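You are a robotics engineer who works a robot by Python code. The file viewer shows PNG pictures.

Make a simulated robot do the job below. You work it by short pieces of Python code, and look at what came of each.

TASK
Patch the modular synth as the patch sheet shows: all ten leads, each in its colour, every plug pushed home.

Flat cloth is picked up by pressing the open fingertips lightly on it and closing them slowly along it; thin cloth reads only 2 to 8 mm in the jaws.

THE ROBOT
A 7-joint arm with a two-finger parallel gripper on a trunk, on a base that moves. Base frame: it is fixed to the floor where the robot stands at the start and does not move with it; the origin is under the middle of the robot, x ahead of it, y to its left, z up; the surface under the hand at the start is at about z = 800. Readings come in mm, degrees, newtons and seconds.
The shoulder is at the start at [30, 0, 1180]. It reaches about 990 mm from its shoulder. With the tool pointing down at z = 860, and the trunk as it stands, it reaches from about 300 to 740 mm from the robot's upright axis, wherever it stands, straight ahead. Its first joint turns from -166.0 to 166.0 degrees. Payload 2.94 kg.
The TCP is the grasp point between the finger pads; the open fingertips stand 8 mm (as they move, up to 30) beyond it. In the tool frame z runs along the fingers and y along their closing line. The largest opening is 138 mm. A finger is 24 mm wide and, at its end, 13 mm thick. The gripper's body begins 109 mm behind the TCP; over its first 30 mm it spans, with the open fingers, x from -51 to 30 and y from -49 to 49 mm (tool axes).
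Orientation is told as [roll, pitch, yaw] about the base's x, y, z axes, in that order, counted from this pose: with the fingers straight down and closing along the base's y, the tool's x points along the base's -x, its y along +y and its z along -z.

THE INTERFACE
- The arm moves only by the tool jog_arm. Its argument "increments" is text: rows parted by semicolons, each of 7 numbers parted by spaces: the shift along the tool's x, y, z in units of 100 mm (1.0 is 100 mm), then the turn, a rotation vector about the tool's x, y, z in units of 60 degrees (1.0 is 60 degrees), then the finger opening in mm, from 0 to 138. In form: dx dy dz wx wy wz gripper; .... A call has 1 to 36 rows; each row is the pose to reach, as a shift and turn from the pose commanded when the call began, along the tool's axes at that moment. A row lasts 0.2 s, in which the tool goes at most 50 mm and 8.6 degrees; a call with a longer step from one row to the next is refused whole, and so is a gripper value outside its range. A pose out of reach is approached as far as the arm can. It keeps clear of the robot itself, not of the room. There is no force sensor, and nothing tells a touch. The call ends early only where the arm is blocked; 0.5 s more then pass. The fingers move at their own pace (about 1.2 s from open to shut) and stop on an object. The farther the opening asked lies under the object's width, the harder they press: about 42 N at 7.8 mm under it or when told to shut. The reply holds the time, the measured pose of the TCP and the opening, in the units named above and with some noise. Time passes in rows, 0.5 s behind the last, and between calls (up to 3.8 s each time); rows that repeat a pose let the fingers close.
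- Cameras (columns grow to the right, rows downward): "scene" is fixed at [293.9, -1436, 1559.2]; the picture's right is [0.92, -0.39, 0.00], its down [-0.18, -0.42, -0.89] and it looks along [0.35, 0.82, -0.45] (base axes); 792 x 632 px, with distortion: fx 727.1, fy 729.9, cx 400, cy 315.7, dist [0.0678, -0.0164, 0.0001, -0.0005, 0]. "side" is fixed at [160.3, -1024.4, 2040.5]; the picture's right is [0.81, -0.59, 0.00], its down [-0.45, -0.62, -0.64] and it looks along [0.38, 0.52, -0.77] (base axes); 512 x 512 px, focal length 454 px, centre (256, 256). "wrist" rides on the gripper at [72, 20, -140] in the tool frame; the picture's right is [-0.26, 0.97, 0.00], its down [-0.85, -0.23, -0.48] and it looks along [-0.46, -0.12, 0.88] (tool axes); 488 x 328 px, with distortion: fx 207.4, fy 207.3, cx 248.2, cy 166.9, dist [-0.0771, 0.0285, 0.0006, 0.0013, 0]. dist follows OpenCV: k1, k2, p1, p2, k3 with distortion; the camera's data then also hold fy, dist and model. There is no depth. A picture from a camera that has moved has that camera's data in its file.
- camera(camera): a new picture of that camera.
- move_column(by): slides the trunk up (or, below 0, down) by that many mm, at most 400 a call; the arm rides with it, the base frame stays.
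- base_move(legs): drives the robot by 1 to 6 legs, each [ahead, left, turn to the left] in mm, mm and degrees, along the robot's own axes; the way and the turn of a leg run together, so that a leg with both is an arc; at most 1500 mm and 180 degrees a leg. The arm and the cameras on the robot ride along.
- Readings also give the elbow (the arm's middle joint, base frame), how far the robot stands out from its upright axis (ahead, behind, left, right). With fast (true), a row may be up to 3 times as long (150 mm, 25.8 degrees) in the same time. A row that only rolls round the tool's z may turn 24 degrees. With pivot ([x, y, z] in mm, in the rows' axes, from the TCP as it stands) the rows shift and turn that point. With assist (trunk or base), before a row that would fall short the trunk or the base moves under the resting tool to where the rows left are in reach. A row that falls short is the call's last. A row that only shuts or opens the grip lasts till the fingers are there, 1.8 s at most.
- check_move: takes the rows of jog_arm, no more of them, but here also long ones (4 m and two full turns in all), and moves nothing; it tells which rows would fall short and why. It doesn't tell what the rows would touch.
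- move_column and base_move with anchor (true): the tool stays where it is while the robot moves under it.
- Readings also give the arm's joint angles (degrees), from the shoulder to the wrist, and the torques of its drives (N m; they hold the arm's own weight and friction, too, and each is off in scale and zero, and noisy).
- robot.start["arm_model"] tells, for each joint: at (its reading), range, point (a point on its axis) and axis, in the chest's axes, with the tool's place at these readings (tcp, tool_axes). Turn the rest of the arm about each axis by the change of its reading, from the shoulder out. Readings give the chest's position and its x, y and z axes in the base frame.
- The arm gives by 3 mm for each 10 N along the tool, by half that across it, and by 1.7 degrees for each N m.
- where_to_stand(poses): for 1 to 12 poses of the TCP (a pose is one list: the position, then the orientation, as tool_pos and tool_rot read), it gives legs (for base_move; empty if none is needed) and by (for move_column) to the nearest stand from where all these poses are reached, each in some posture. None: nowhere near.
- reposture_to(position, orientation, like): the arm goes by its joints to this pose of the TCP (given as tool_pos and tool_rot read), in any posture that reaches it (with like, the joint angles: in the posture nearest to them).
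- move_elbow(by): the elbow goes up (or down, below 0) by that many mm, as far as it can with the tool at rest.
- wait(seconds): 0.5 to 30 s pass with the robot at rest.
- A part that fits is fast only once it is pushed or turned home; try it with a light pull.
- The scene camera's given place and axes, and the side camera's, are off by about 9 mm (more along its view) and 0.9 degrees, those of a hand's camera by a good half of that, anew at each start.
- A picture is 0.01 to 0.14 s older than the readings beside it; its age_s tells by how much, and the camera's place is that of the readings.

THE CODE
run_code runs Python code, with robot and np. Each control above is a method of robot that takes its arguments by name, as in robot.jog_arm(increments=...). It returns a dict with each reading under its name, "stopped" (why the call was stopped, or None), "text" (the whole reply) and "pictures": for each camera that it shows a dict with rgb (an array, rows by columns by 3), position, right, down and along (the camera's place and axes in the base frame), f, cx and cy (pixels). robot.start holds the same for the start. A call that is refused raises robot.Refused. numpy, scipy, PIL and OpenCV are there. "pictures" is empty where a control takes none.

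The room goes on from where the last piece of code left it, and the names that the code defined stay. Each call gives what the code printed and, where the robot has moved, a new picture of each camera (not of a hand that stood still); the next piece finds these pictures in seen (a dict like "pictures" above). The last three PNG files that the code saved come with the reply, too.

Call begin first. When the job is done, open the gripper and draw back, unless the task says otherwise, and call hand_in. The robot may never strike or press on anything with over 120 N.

Request:
begin()

```text
The code runs in /workdir/runs/start0.
clock: 0.0
tool_pos: [420.2, 103.5, 1096.3]
tool_rot: [0.0, 0.0, 0.0]
width: 138.2
joint angles: [-14.9, 9.0, 0.1, 113.6, 0.0, 57.3, 15.0]
joint torques: [-0.32, -11.17, 0.27, -8.19, 0.12, -0.06, 0.12]
elbow: [116.8, 19.6, 1527.8]
trunk travel left (down, up): [-400.0, 54.0]
robot x, y, heading: [-0.7, -3.2, -0.1]
stands out: [471.0, 283.0, 283.0, 283.0]
chest position: [-0.4, -0.6, 1178.5]
chest axes: [[1.0, 0.0, 0.0], [0.0, 1.0, 0.0], [0.0, 0.0, 1.0]]
at 0 s; pictures: scene, wrist, side
```

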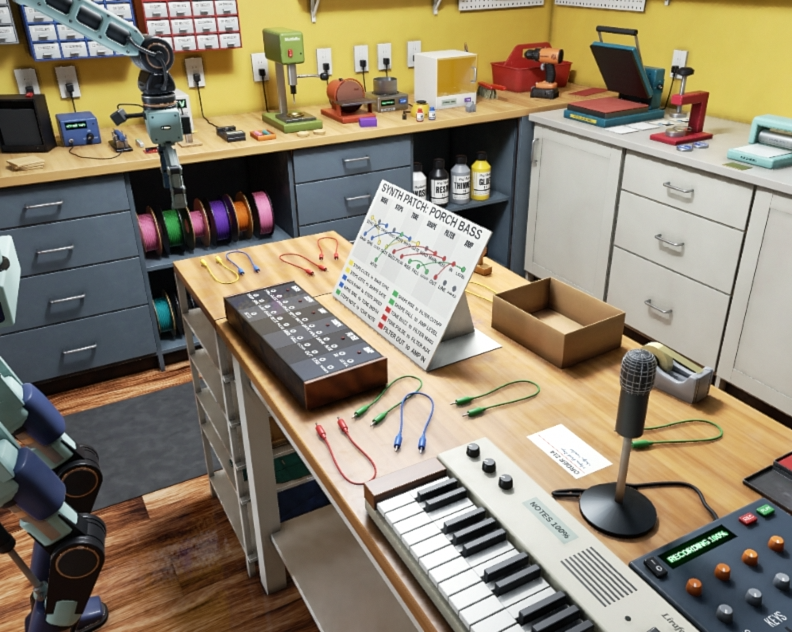

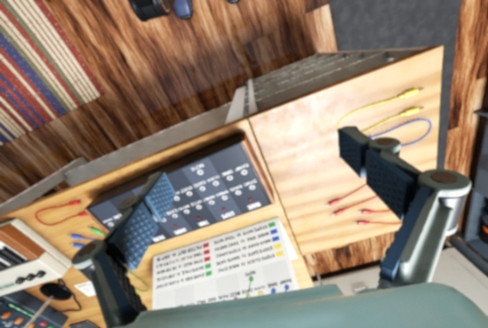

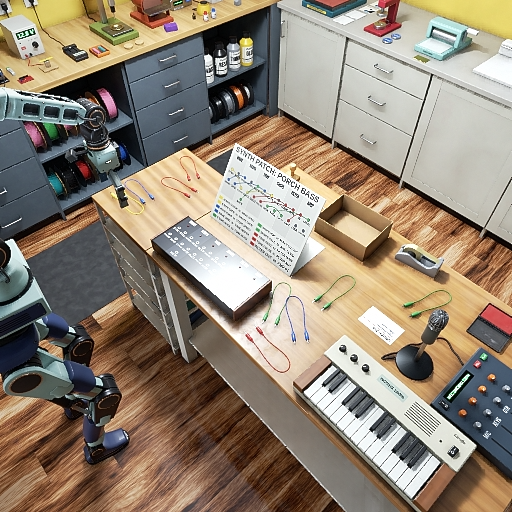

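```python
import json
from PIL import Image
s=robot.start
for k,v in s.items():
    if k!='pictures': print(k, v)
for k,p in s['pictures'].items():
    print(k,{a:(b if a!='rgb' else b.shape) for a,b in p.items()})
im=Image.fromarray(s['pictures']['scene']['rgb'])
im.crop((330,170,510,380)).resize((1080,1260),Image.LANCZOS).save('a.png')
im.crop((170,210,570,500)).resize((1400,1015),Image.LANCZOS).save('b.png')
```

```text
stopped None
text clock: 0.0
tool_pos: [420.2, 103.5, 1096.3]
tool_rot: [0.0, 0.0, 0.0]
width: 138.2
joint angles: [-14.9, 9.0, 0.1, 113.6, 0.0, 57.3, 15.0]
joint torques: [-0.32, -11.17, 0.27, -8.19, 0.12, -0.06, 0.12]
elbow: [116.8, 19.6, 1527.8]
trunk travel left (down, up): [-400.0, 54.0]
robot x, y, heading: [-0.7, -3.2, -0.1]
stands out: [471.0, 283.0, 283.0, 283.0]
chest position: [-0.4, -0.6, 1178.5]
chest axes: [[1.0, 0.0, 0.0], [0.0, 1.0, 0.0], [0.0, 0.0, 1.0]]
clock 0.0
tool_pos [420.2, 103.5, 1096.3]
tool_rot [0.0, 0.0, 0.0]
width 138.2
joint angles [-14.9, 9.0, 0.1, 113.6, 0.0, 57.3, 15.0]
joint torques [-0.32, -11.17, 0.27, -8.19, 0.12, -0.06, 0.12]
elbow [116.8, 19.6, 1527.8]
trunk travel left (down, up) [-400.0, 54.0]
robot x, y, heading [-0.7, -3.2, -0.1]
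stands out [471.0, 283.0, 283.0, 283.0]
chest position [-0.4, -0.6, 1178.5]
chest axes [[1.0, 0.0, 0.0], [0.0, 1.0, 0.0], [0.0, 0.0, 1.0]]
arm_model {'at': [-14.94, 9.04, 0.08, 113.62, -0.01, 57.34, 15.02], 'range': [[-164.0, 164.0], [-84.0, 118.0], [-147.0, 147.0], [2.0, 147.0], [-164.0, 164.0], [-115.0, 115.0], [-172.0, 172.0]], 'point': [[30.0, 0.0, -140.0], [30.0, 0.0, 0.0], [46.4, 4.4, 106.7], [117.3, 23.3, 350.2], [226.2, 52.6, 318.5], [419.7, 104.5, 190.1], [419.7, 104.5, 120.1]], 'axis': [[0.0, 0.0, -1.0], [-0.2578, 0.9662, 0.0], [0.1517, 0.0405, 0.9876], [-0.2592, 0.9658, 0.0002], [0.8131, 0.2183, -0.5396], [-0.2592, 0.9658, 0.0001], [0.0, 0.0002, -1.0]], 'slides': [False, False, False, False, False, False, False], 'tcp': [419.7, 104.6, -81.9], 'tool_axes': [[-1.0, -0.0001, 0.0], [-0.0001, 1.0, 0.0002], [0.0, 0.0002, -1.0]]}
scene {'position': array([  293.9, -1436. ,  1559.2]), 'right': array([ 0.9204, -0.3909,  0.    ]), 'down': array([-0.1768, -0.4162, -0.8919]), 'along': array([ 0.3487,  0.821 , -0.4522]), 'f': 727.1, 'cx': 400.0, 'cy': 315.7, 'fy': 729.9, 'dist': array([ 0.0678, -0.0164,  0.0001, -0.0005,  0.    ]), 'model': 'radial', 'age_s': 0.046, 'rgb': (632, 792, 3)}
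wrist {'position': array([ 347.3,  125.4, 1236.8]), 'right': array([2.624e-01, 9.650e-01, 3.000e-04]), 'down': array([ 0.849 , -0.231 ,  0.4752]), 'along': array([ 0.4586, -0.1244, -0.8799]), 'f': 207.4, 'cx': 248.2, 'cy': 166.9, 'fy': 207.3, 'dist': array([-0.0771,  0.0285,  0.0006,  0.0013,  0.    ]), 'model': 'radial', 'age_s': 0.044, 'rgb': (328, 488, 3)}
side {'position': array([  160.3, -1024.4,  2040.5]), 'right': array([ 0.8086, -0.5884,  0.    ]), 'down': array([-0.4517, -0.6207, -0.6408]), 'along': array([ 0.3771,  0.5182, -0.7677]), 'f': 453.6, 'cx': 256.0, 'cy': 256.0, 'age_s': 0.023, 'rgb': (512, 512, 3)}
at 0 s; pictures: a.png, b.png
```

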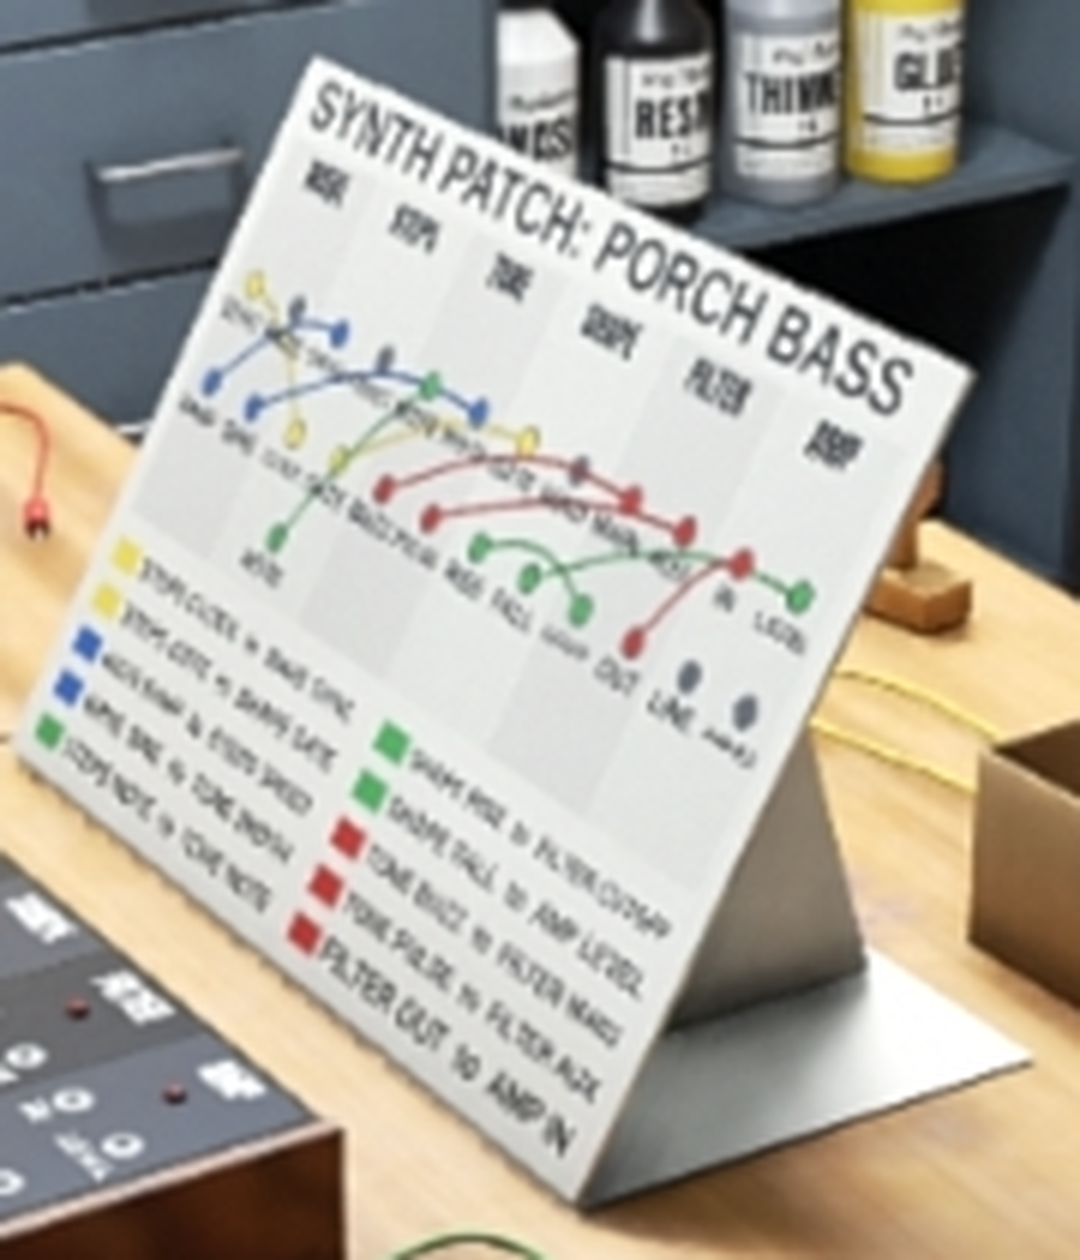

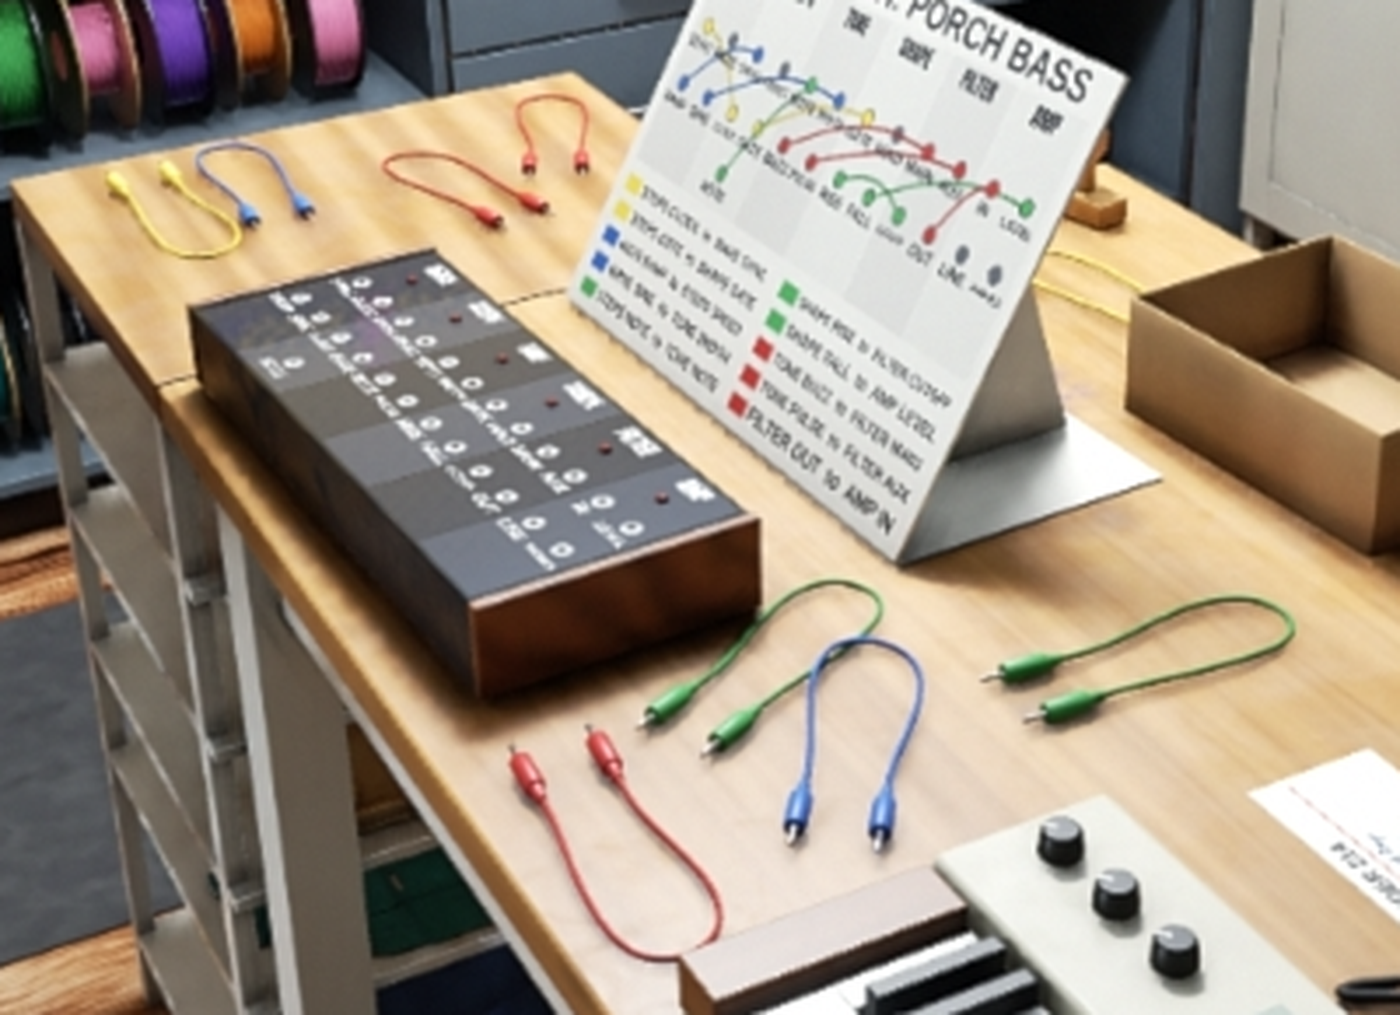

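```python
import cv2, pickle
from scipy.spatial.transform import Rotation as Rot, Slerp
from scipy.optimize import least_squares
np.set_printoptions(precision=2,suppress=True,linewidth=160)
R0=np.diag([-1.,1,-1])
def rpy2R(r): return Rot.from_euler('xyz',r,degrees=True).as_matrix()@R0
def R2rpy(R): return Rot.from_matrix(R@R0).as_euler('xyz',degrees=True)
def unit(v): v=np.array(v,float); return v/np.linalg.norm(v)
def camK(p):
    K=np.array([[p['f'],0,p['cx']],[0,p.get('fy',p['f']),p['cy']],[0,0,1.]])
    D=np.array(p.get('dist',np.zeros(5)),float)
    return K,D
def camR(p):
    M=np.array([p['right'],p['down'],p['along']],float).T
    u,s_,vt=np.linalg.svd(M); return u@vt
def ray(p,uv):
    K,D=camK(p)
    uv=np.array(uv,float).reshape(-1,1,2)
    n=cv2.undistortPointsIter(uv,K,D,None,None,(cv2.TERM_CRITERIA_COUNT|cv2.TERM_CRITERIA_EPS,50,1e-9)).reshape(-1,2)
    d=np.c_[n,np.ones(len(n))]@camR(p).T
    return d/np.linalg.norm(d,axis=1)[:,None]
def onz(p,uv,z):
    d=ray(p,uv); o=np.array(p['position'])
    r=o+d*((z-o[2])/d[:,2])[:,None]
    return r[0] if len(r)==1 else r
def proj(p,X):
    K,D=camK(p); X=np.array(X,float).reshape(-1,3)
    c=(X-np.array(p['position']))@camR(p)
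    x=c[:,0]/c[:,2]; y=c[:,1]/c[:,2]; r2=x*x+y*y
    k=1+D[0]*r2+D[1]*r2**2+D[4]*r2**3
    xd=x*k+2*D[2]*x*y+D[3]*(r2+2*x*x); yd=y*k+D[2]*(r2+2*y*y)+2*D[3]*x*y
    r=np.c_[K[0,0]*xd+K[0,2],K[1,1]*yd+K[1,2]]
    return r[0] if len(r)==1 else r
def tri(obs):
    A=np.zeros((3,3));b=np.zeros(3)
    for p,uv in obs:
        d=ray(p,uv)[0]; M=np.eye(3)-np.outer(d,d); A+=M; b+=M@np.array(p['position'])
    X=np.linalg.solve(A,b)
    return X,[np.round(proj(p,X)-np.array(uv),1).tolist() for p,uv in obs]
sc=s['pictures']['scene']; sd=s['pictures']['side']; wr=s['pictures']['wrist']
for n,a,b in [('table corner L',(173,262),(92,196)),('table corner far',(335,231),(186,148)),('synth near right top',(305,384),(233,312)),('synth far right top',(387,358),(271,281)),('synth near left',(224,298),(151,238)),('synth far left',(294,281),(188,216)),('sheet TL',(382,180),(236,143)),('sheet TR',(492,232),(326,198)),('sheet BR',(427,371),(290,276)),('sheet BL',(332,296),(211,214))]:
    print(n,*tri([(sc,a),(sd,b)]))
for n,a in [('Y1',(204,263)),('Y1b',(219,260)),('B1',(241,271)),('B1b',(257,269)),('R1',(309,272)),('R1b',(322,268)),('R2',(321,257)),('R2b',(336,256)),('R3',(320,431)),('R3b',(342,425)),('G1',(361,412)),('G1b',(379,418)),('B2',(398,441)),('B2b',(422,442)),('G2',(463,401)),('G2b',(475,412)),('G3',(642,443)),('Y2',(480,290))]:
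    print(n,onz(sc,a,805))
Image.fromarray(sd['rgb']).crop((80,120,480,400)).resize((1400,980),Image.LANCZOS).save('a.png')
```

```text
table corner L [431.47 445.43 808.21] [[-3.8, 1.4], [2.2, -1.4]]
table corner far [892.81 489.46 812.7 ] [[-4.0, 1.7], [2.4, -1.5]]
synth near right top [ 555.51 -374.68  874.83] [[-4.7, 2.1], [2.4, -1.7]]
synth far right top [ 719.58 -350.63  876.52] [[-4.5, 2.1], [2.4, -1.6]]
synth near left [497.56  53.35 864.14] [[-3.3, 1.3], [1.8, -1.3]]
synth far left [657.04  64.05 871.65] [[-4.1, 1.7], [2.3, -1.5]]
sheet TL [ 888.36   85.32 1076.32] [[-2.7, 1.3], [1.7, -1.1]]
sheet TR [ 953.64 -312.13 1076.97] [[-2.8, 1.4], [1.6, -1.0]]
sheet BR [ 808.28 -340.64  822.55] [[-3.7, 1.7], [2.0, -1.3]]
sheet BL [753.71  75.75 812.55] [[-2.2, 1.0], [1.2, -0.8]]
Y1 [516.62 420.99 805.  ]
Y1b [556.94 426.59 805.  ]
B1 [595.26 330.28 805.  ]
B1b [636.37 327.24 805.  ]
R1 [755.68 255.75 805.  ]
R1b [794.69 267.81 805.  ]
R2 [815.14 341.32 805.  ]
R2b [854.99 332.29 805.  ]
R3 [ 573.62 -420.24  805.  ]
R3b [ 614.65 -418.51  805.  ]
G1 [ 659.41 -394.05  805.  ]
G1b [ 682.61 -424.37  805.  ]
B2 [ 687.67 -500.14  805.  ]
B2b [ 724.31 -518.73  805.  ]
G2 [ 846.64 -434.69  805.  ]
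G2b [ 850.19 -474.96  805.  ]
G3 [1067.33 -664.87  805.  ]
Y2 [1111.33  -15.43  805.  ]
at 0 s; pictures: a.png
```

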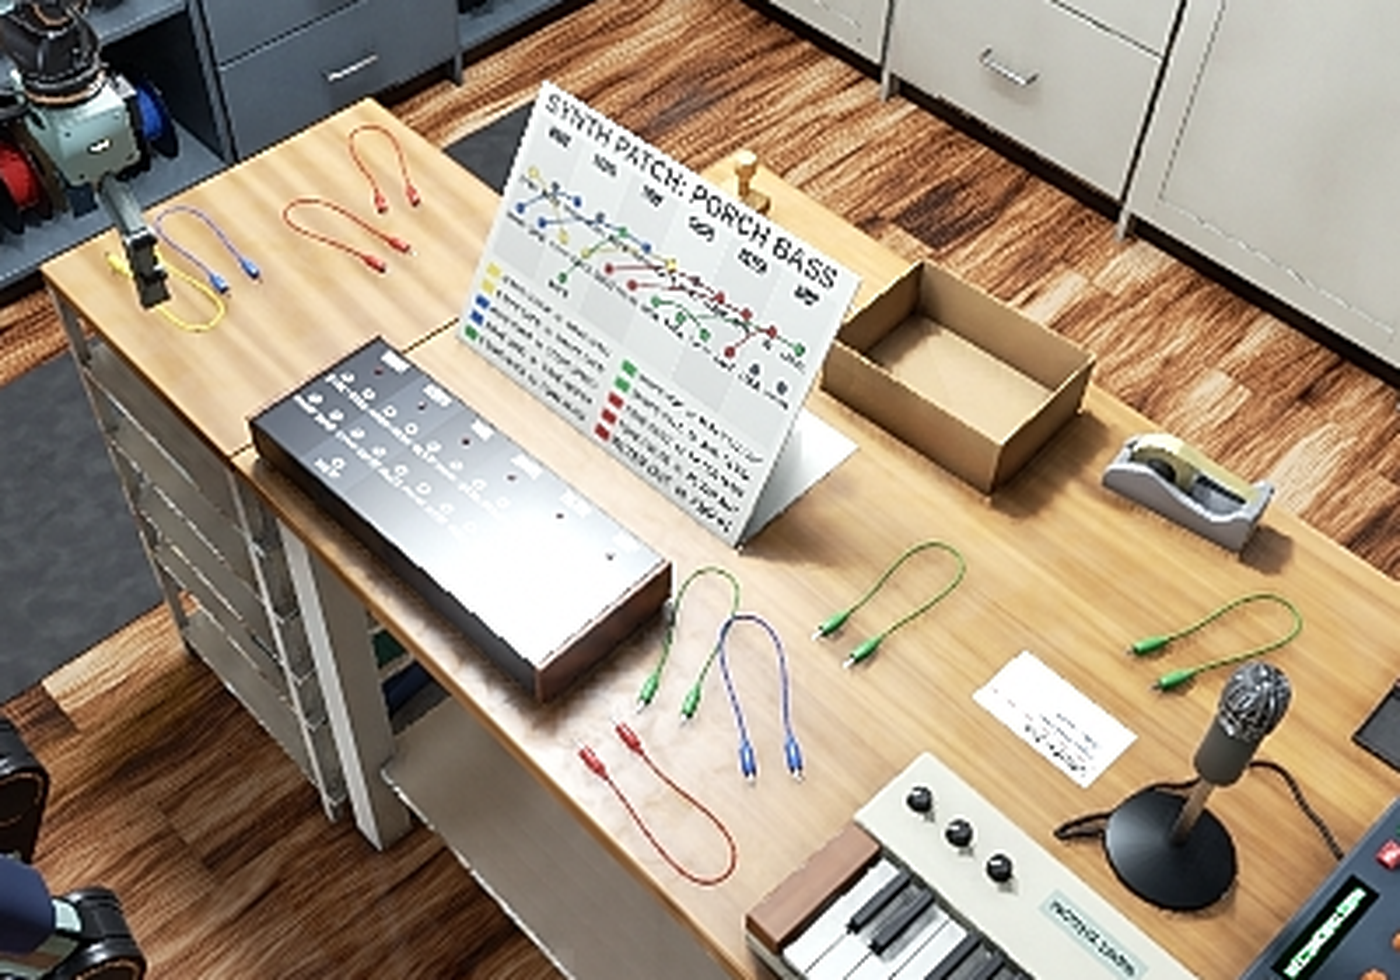

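```python
L=[]
for i in range(6):
    r=robot.camera(camera='wrist')
    L.append(r)
print(L[0]['text']); print(L[0].keys())
for r in L:
    p=r['pictures']['wrist']
    print(r.get('tool_pos'),r.get('tool_rot'),r.get('joint angles'),p['position'],p['along']*100,r.get('clock'))
r=robot.wait(seconds=0.5); print(r['text'])
print(robot.check_move(increments="0 0 0.5 0 0 0 100")['text'])
```

```text
taken
dict_keys(['stopped', 'text', 'taken', 'pictures'])
None None None [ 347.3  125.4 1236.8] [ 45.86 -12.44 -87.99] None
None None None [ 347.3  125.4 1236.8] [ 45.86 -12.44 -87.99] None
None None None [ 347.3  125.4 1236.8] [ 45.86 -12.44 -87.99] None
None None None [ 347.3  125.4 1236.8] [ 45.86 -12.44 -87.99] None
None None None [ 347.3  125.4 1236.8] [ 45.86 -12.44 -87.99] None
None None None [ 347.3  125.4 1236.8] [ 45.86 -12.44 -87.99] None
clock: 0.5
tool_pos: [420.2, 103.5, 1096.3]
tool_rot: [0.0, 0.0, 0.0]
width: 138.2
joint angles: [-14.9, 9.0, 0.1, 113.6, 0.0, 57.3, 15.0]
joint torques: [-0.24, -11.31, -0.05, -7.38, 0.18, -0.05, 0.15]
elbow: [116.8, 19.6, 1527.8]
trunk travel left (down, up): [-400.0, 54.0]
robot x, y, heading: [-0.7, -3.2, -0.1]
stands out: [471.0, 283.0, 283.0, 283.0]
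chest position: [-0.4, -0.6, 1178.5]
chest axes: [[1.0, 0.0, 0.0], [0.0, 1.0, 0.0], [0.0, 0.0, 1.0]]
every row is in reach
at 1 s; pictures: scene, wrist, side
```

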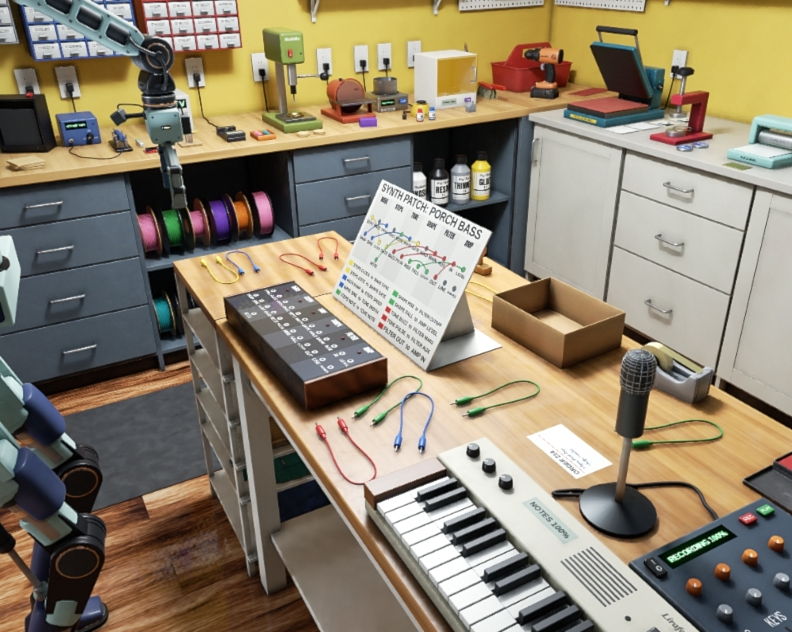

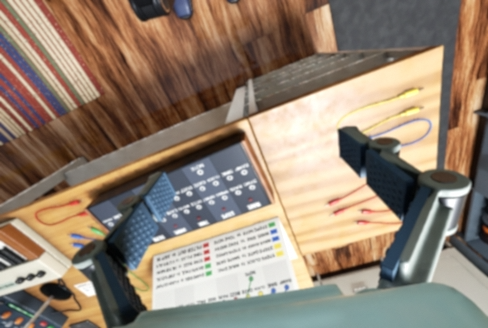

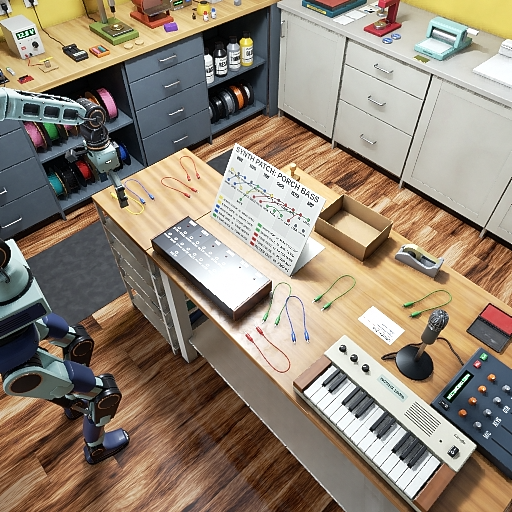

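```python
class St: pass
S=St(); S.p=np.array(s['tool_pos'],float); S.R=rpy2R(s['tool_rot']); S.g=138.; S.r=r; S.log=[]
def upd(r):
    S.r=r; S.mp=np.array(r['tool_pos'],float); S.mR=rpy2R(r['tool_rot']); S.w=r['width']; S.q=np.array(r['joint angles'])
    return r
upd(r)
def sync():
    S.p=S.mp.copy(); S.R=S.mR.copy()
def rowstr(p,R,g,p0=None,Rb=None):
    p0=S.p if p0 is None else p0; Rb=S.R if Rb is None else Rb
    d=Rb.T@(p-p0)/100; w=np.degrees(Rot.from_matrix(Rb.T@R).as_rotvec())/60
    return ' '.join('%.5f'%x for x in list(d)+list(w))+' %.2f'%g
def interp(p0,Ra,p1,Rb,step=30,astep=6,piv=None,ease=True,nmin=1):
    ang=np.degrees(Rot.from_matrix(Ra.T@Rb).magnitude())
    piv=np.zeros(3) if piv is None else np.array(piv,float)
    a=p0+Ra@piv; b=p1+Rb@piv
    dist=np.linalg.norm(b-a)+np.radians(ang)*np.linalg.norm(piv)
    n=max(nmin,int(np.ceil(dist/step)),int(np.ceil(ang/astep)))
    sl=Slerp([0,1],Rot.from_matrix([Ra,Rb])); out=[]
    for i in range(1,n+1):
        t=i/n; R=sl(t).as_matrix(); out.append((a+(b-a)*t-R@piv,R))
    return out
def follow(path,g=None,verbose=False,**kw):
    g=S.g if g is None else g
    gs=list(g) if hasattr(g,'__len__') else [g]*len(path)
    i=0
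    while i<len(path):
        j=i; 
        while j<len(path) and j-i<36 and np.degrees(Rot.from_matrix(S.R.T@path[j][1]).magnitude())<170: j+=1
        ch=path[i:j]
        r=robot.jog_arm(increments='; '.join(rowstr(p,R,gg) for (p,R),gg in zip(ch,gs[i:j])),**kw)
        upd(r); S.p,S.R=ch[-1][0].copy(),ch[-1][1].copy(); S.g=gs[j-1]
        e=np.linalg.norm(S.mp-S.p); ea=np.degrees(Rot.from_matrix(S.R.T@S.mR).magnitude())
        if r['stopped'] or e>12 or ea>4:
            print('!! STOP',r['stopped'],e,ea); print(r['text']); sync(); raise RuntimeError('move fell short')
        i=j
    if verbose: st()
    return r
def go(p=None,R=None,g=None,step=30,astep=6,piv=None,hold=0,**kw):
    p=S.p if p is None else np.array(p,float); R=S.R if R is None else np.array(R,float)
    if R.shape==(3,): R=rpy2R(R)
    path=interp(S.p,S.R,p,R,step,astep,piv); path+= [path[-1]]*hold
    return follow(path,g,**kw)
def grip(g): 
    return follow([(S.p,S.R)],g)
def st():
    print('cmd',S.p,R2rpy(S.R),'meas',S.mp,R2rpy(S.mR),'w',S.w,'q',S.q,'elb',S.r['elbow'],'t',S.r['clock'])
def chk(wps):
    rows=[]
    for p,R in wps:
        R=np.array(R,float); R=rpy2R(R) if R.shape==(3,) else R
        rows.append(rowstr(np.array(p,float),R,S.g))
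    return robot.check_move(increments='; '.join(rows))['text']
SH={}
def shot(name=None,n=1,cam='wrist'):
    ims=[]
    for i in range(n):
        p=robot.camera(camera=cam)['pictures'][cam]; ims.append(p['rgb'].astype(np.float32))
    p=dict(p); p['rgb']=np.clip(np.mean(ims,0)+.5,0,255).astype(np.uint8)
    p['tp']=S.mp.copy(); p['tR']=S.mR.copy(); p['cp']=S.p.copy(); p['cR']=S.R.copy(); p['q']=S.q.copy(); p['w']=S.w
    if name: SH[name]=p
    return p
def show(p,fn='a.png',box=None,k=3,rot=False):
    im=Image.fromarray(p['rgb'] if isinstance(p,dict) else p)
    if box is not None: im=im.crop(tuple(int(b) for b in box))
    im=im.resize((int(im.width*k),int(im.height*k)),Image.BICUBIC)
    if rot: im=im.rotate(180)
    im.save(fn)
def camrel(p):
    return p['tR'].T@(p['position']-p['tp']), np.degrees(Rot.from_matrix(p['tR'].T@camR(p)).as_rotvec())
go([520,-120,1090],[0,0,0]); st()
p=shot('s0',4); show(p); print(camrel(p))
```

```text
cmd [ 520. -120. 1090.] [0. 0. 0.] meas [ 519.4 -118.9 1092. ] [0.2 0.1 0. ] w 138.2 q [  7.4  24.4  -8.5  93.3   4.1  62.8 -17. ] elb [206.5, -29.5, 1494.9] t 2.8
(array([  71.34,   18.98, -138.81]), array([-19.95, -26.02, 102.72]))
at 3 s; pictures: scene, wrist, side, a.png
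```

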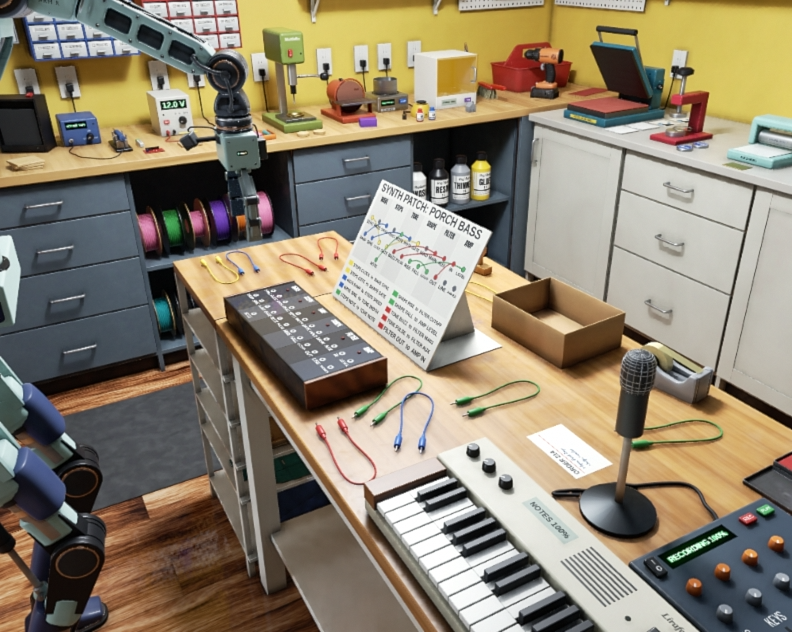

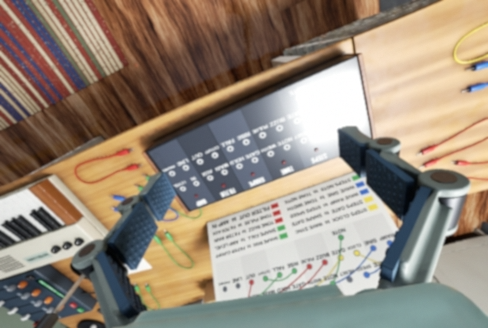

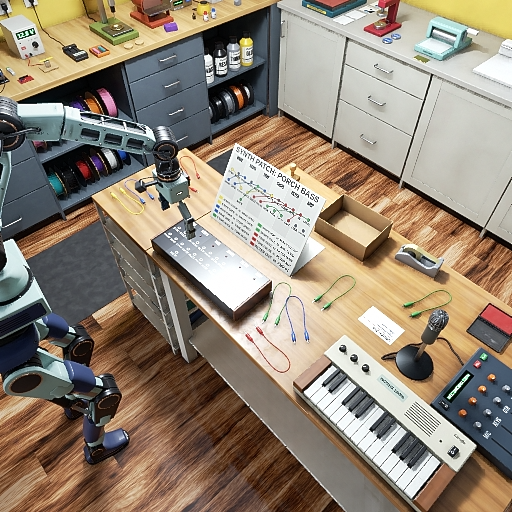

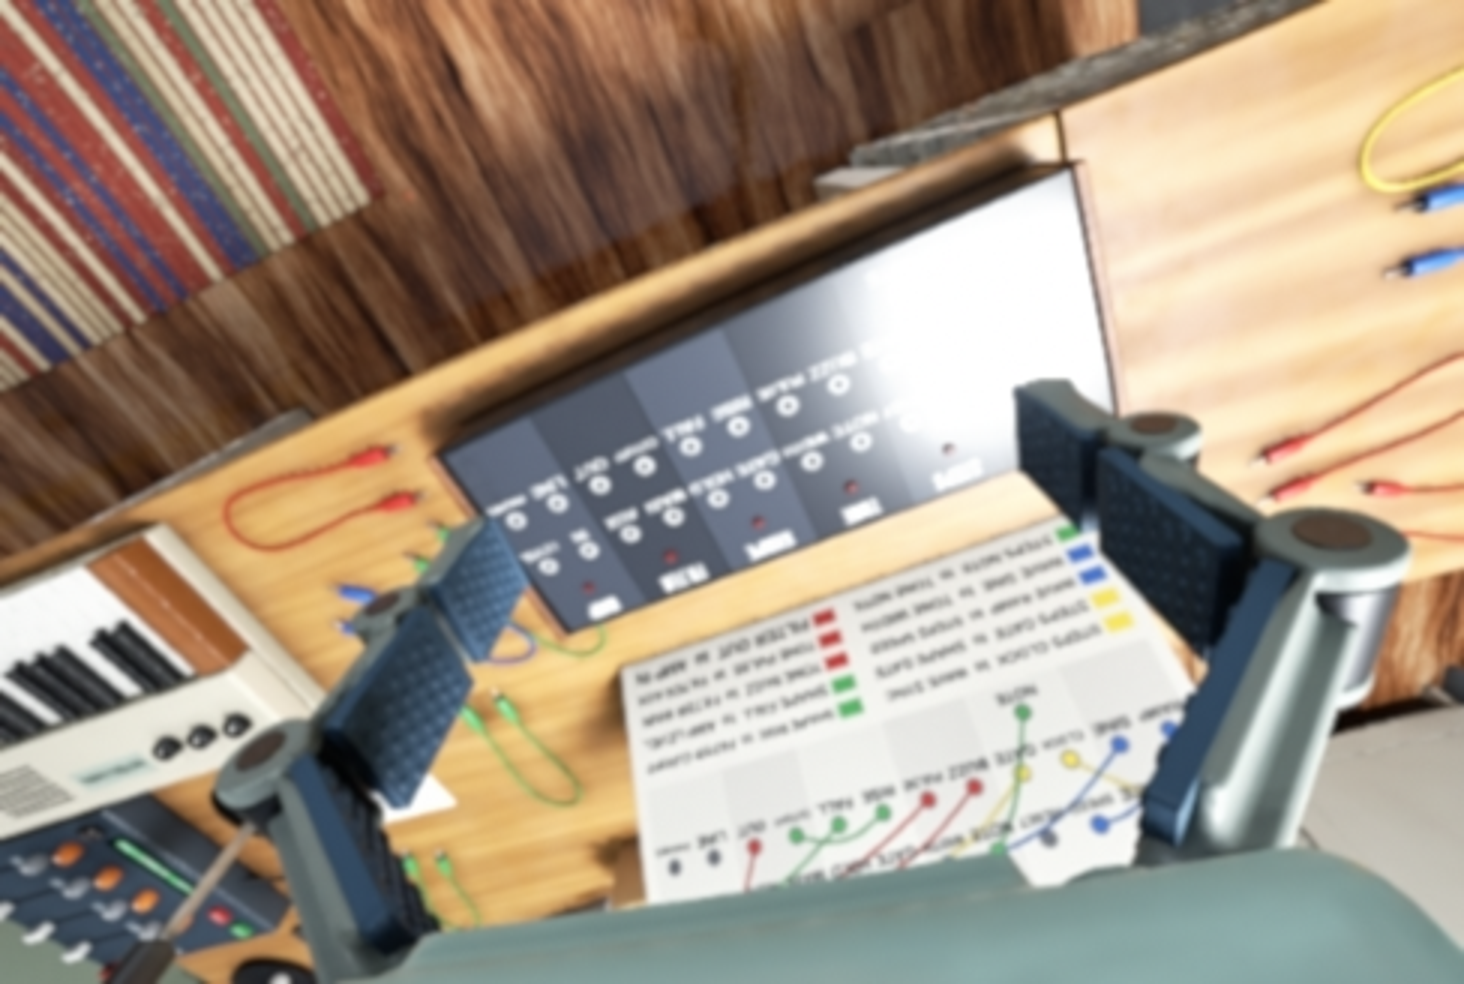

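```python
Rct=R0.T@camR(wr); pct=np.array([72,20,-140.])
def camtool(p):
    R=camR(p)@Rct.T; return p['position']-R@pct, R
def diag(p):
    a,b=camtool(p)
    print('cam-cmd',a-p['cp'],np.degrees(Rot.from_matrix(b@p['cR'].T).as_rotvec()),'meas-cmd',p['tp']-p['cp'],np.degrees(Rot.from_matrix(p['tR']@p['cR'].T).as_rotvec()))
diag(SH['s0'])
print(chk([([700,-140,1010],[0,-35,15])]))
go([700,-140,1010],[0,-35,15]); st()
p=shot('sheet',4); show(p,rot=True); diag(p)
```

```text
cam-cmd [0.26 0.14 0.9 ] [0.19 0.02 0.06] meas-cmd [-0.6  1.1  2. ] [ 0.2  0.1 -0. ]
every row is in reach
cmd [ 700. -140. 1010.] [ -0. -35.  15.] meas [ 699.5 -139.5 1010.5] [  0.  -34.9  15. ] w 138.2 q [ 29.4  41.3  15.   89.5  25.2  23.1 -56.6] elb [263.4, -120.5, 1428.3] t 4.6
cam-cmd [ 0.69 -0.9  -0.2 ] [-0.06  0.08  0.06] meas-cmd [-0.5  0.5  0.5] [-0.03  0.1  -0.  ]
at 5 s; pictures: scene, wrist, side, a.png
```

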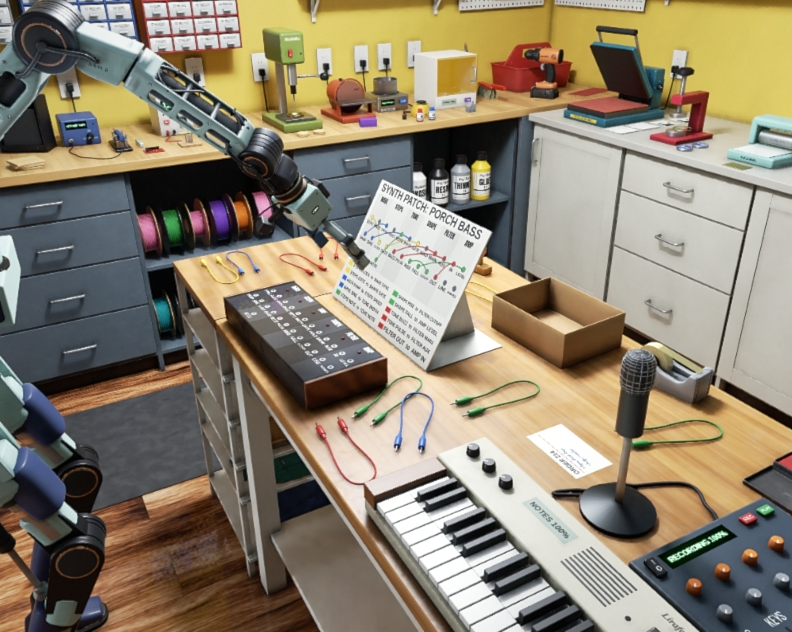

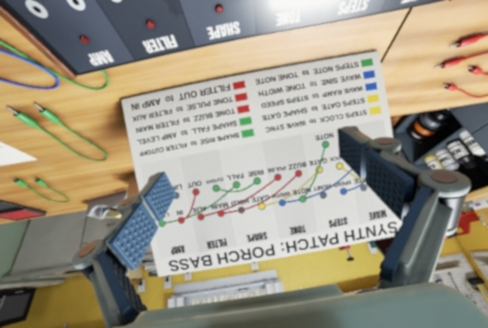

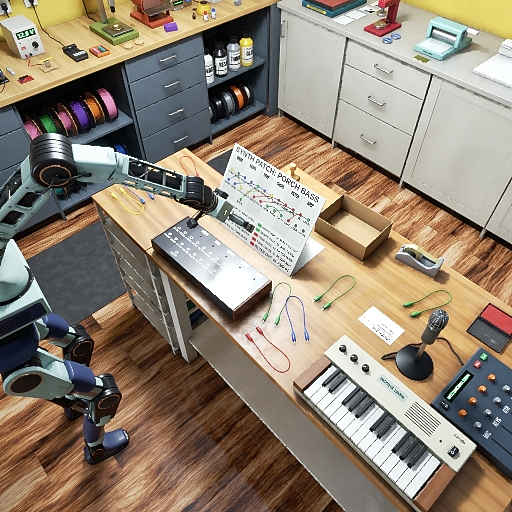

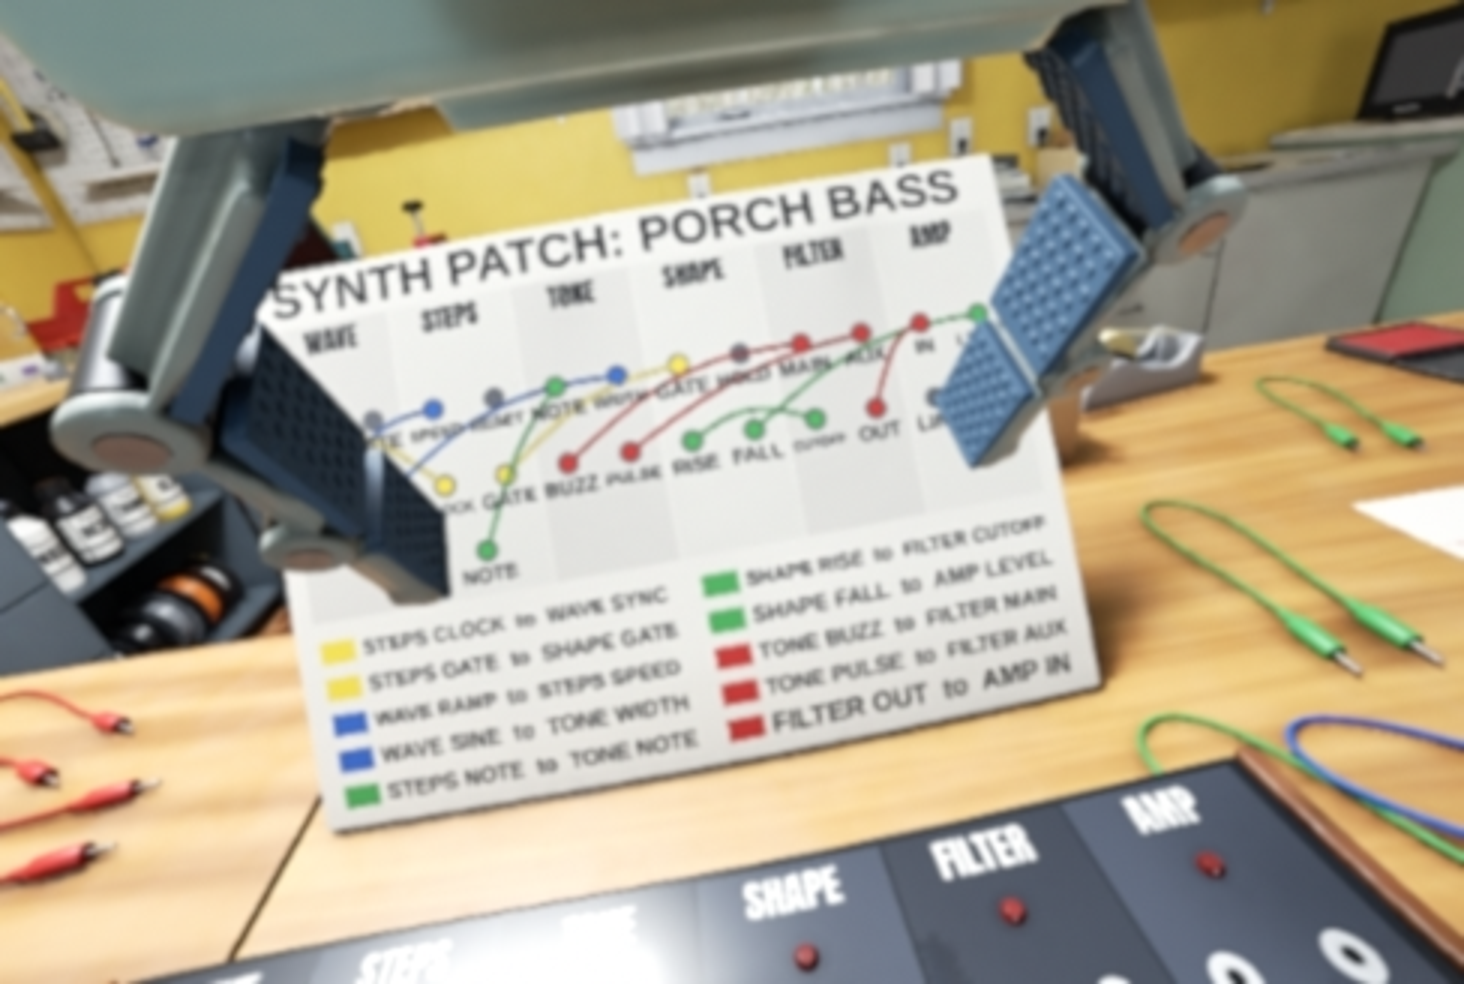

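```python
views=[([600,-20,960],[0,-10,20]),([620,-150,960],[0,-10,20]),([640,-280,960],[0,-10,20])]
for i,(P,Rr) in enumerate(views):
    go(P,Rr); p=shot('c%d'%i,4); diag(p); show(p,'abc'[i]+'.png',rot=True)
st()
```

```text
cam-cmd [-0.93  0.5   1.69] [ 0.    0.08 -0.16] meas-cmd [-0.8 -0.3  1.1] [-0.03  0.09 -0.1 ]
cam-cmd [0.25 1.65 3.84] [0.22 0.21 0.06] meas-cmd [-0.4  0.5  1.9] [0.24 0.2  0.05]
cam-cmd [-0.29  1.    2.53] [0.19 0.09 0.06] meas-cmd [-0.2  1.7  1.4] [0.15 0.16 0.03]
cmd [ 640. -280.  960.] [  0. -10.  20.] meas [ 639.8 -278.3  961.4] [ 0.2 -9.9 20. ] w 138.2 q [ 26.1  54.4  -2.8  63.4  11.8  56.2 -53.7] elb [311.6, -140.9, 1363.9] t 9.2
at 9 s; pictures: scene, wrist, side, a.png, b.png, c.png
```

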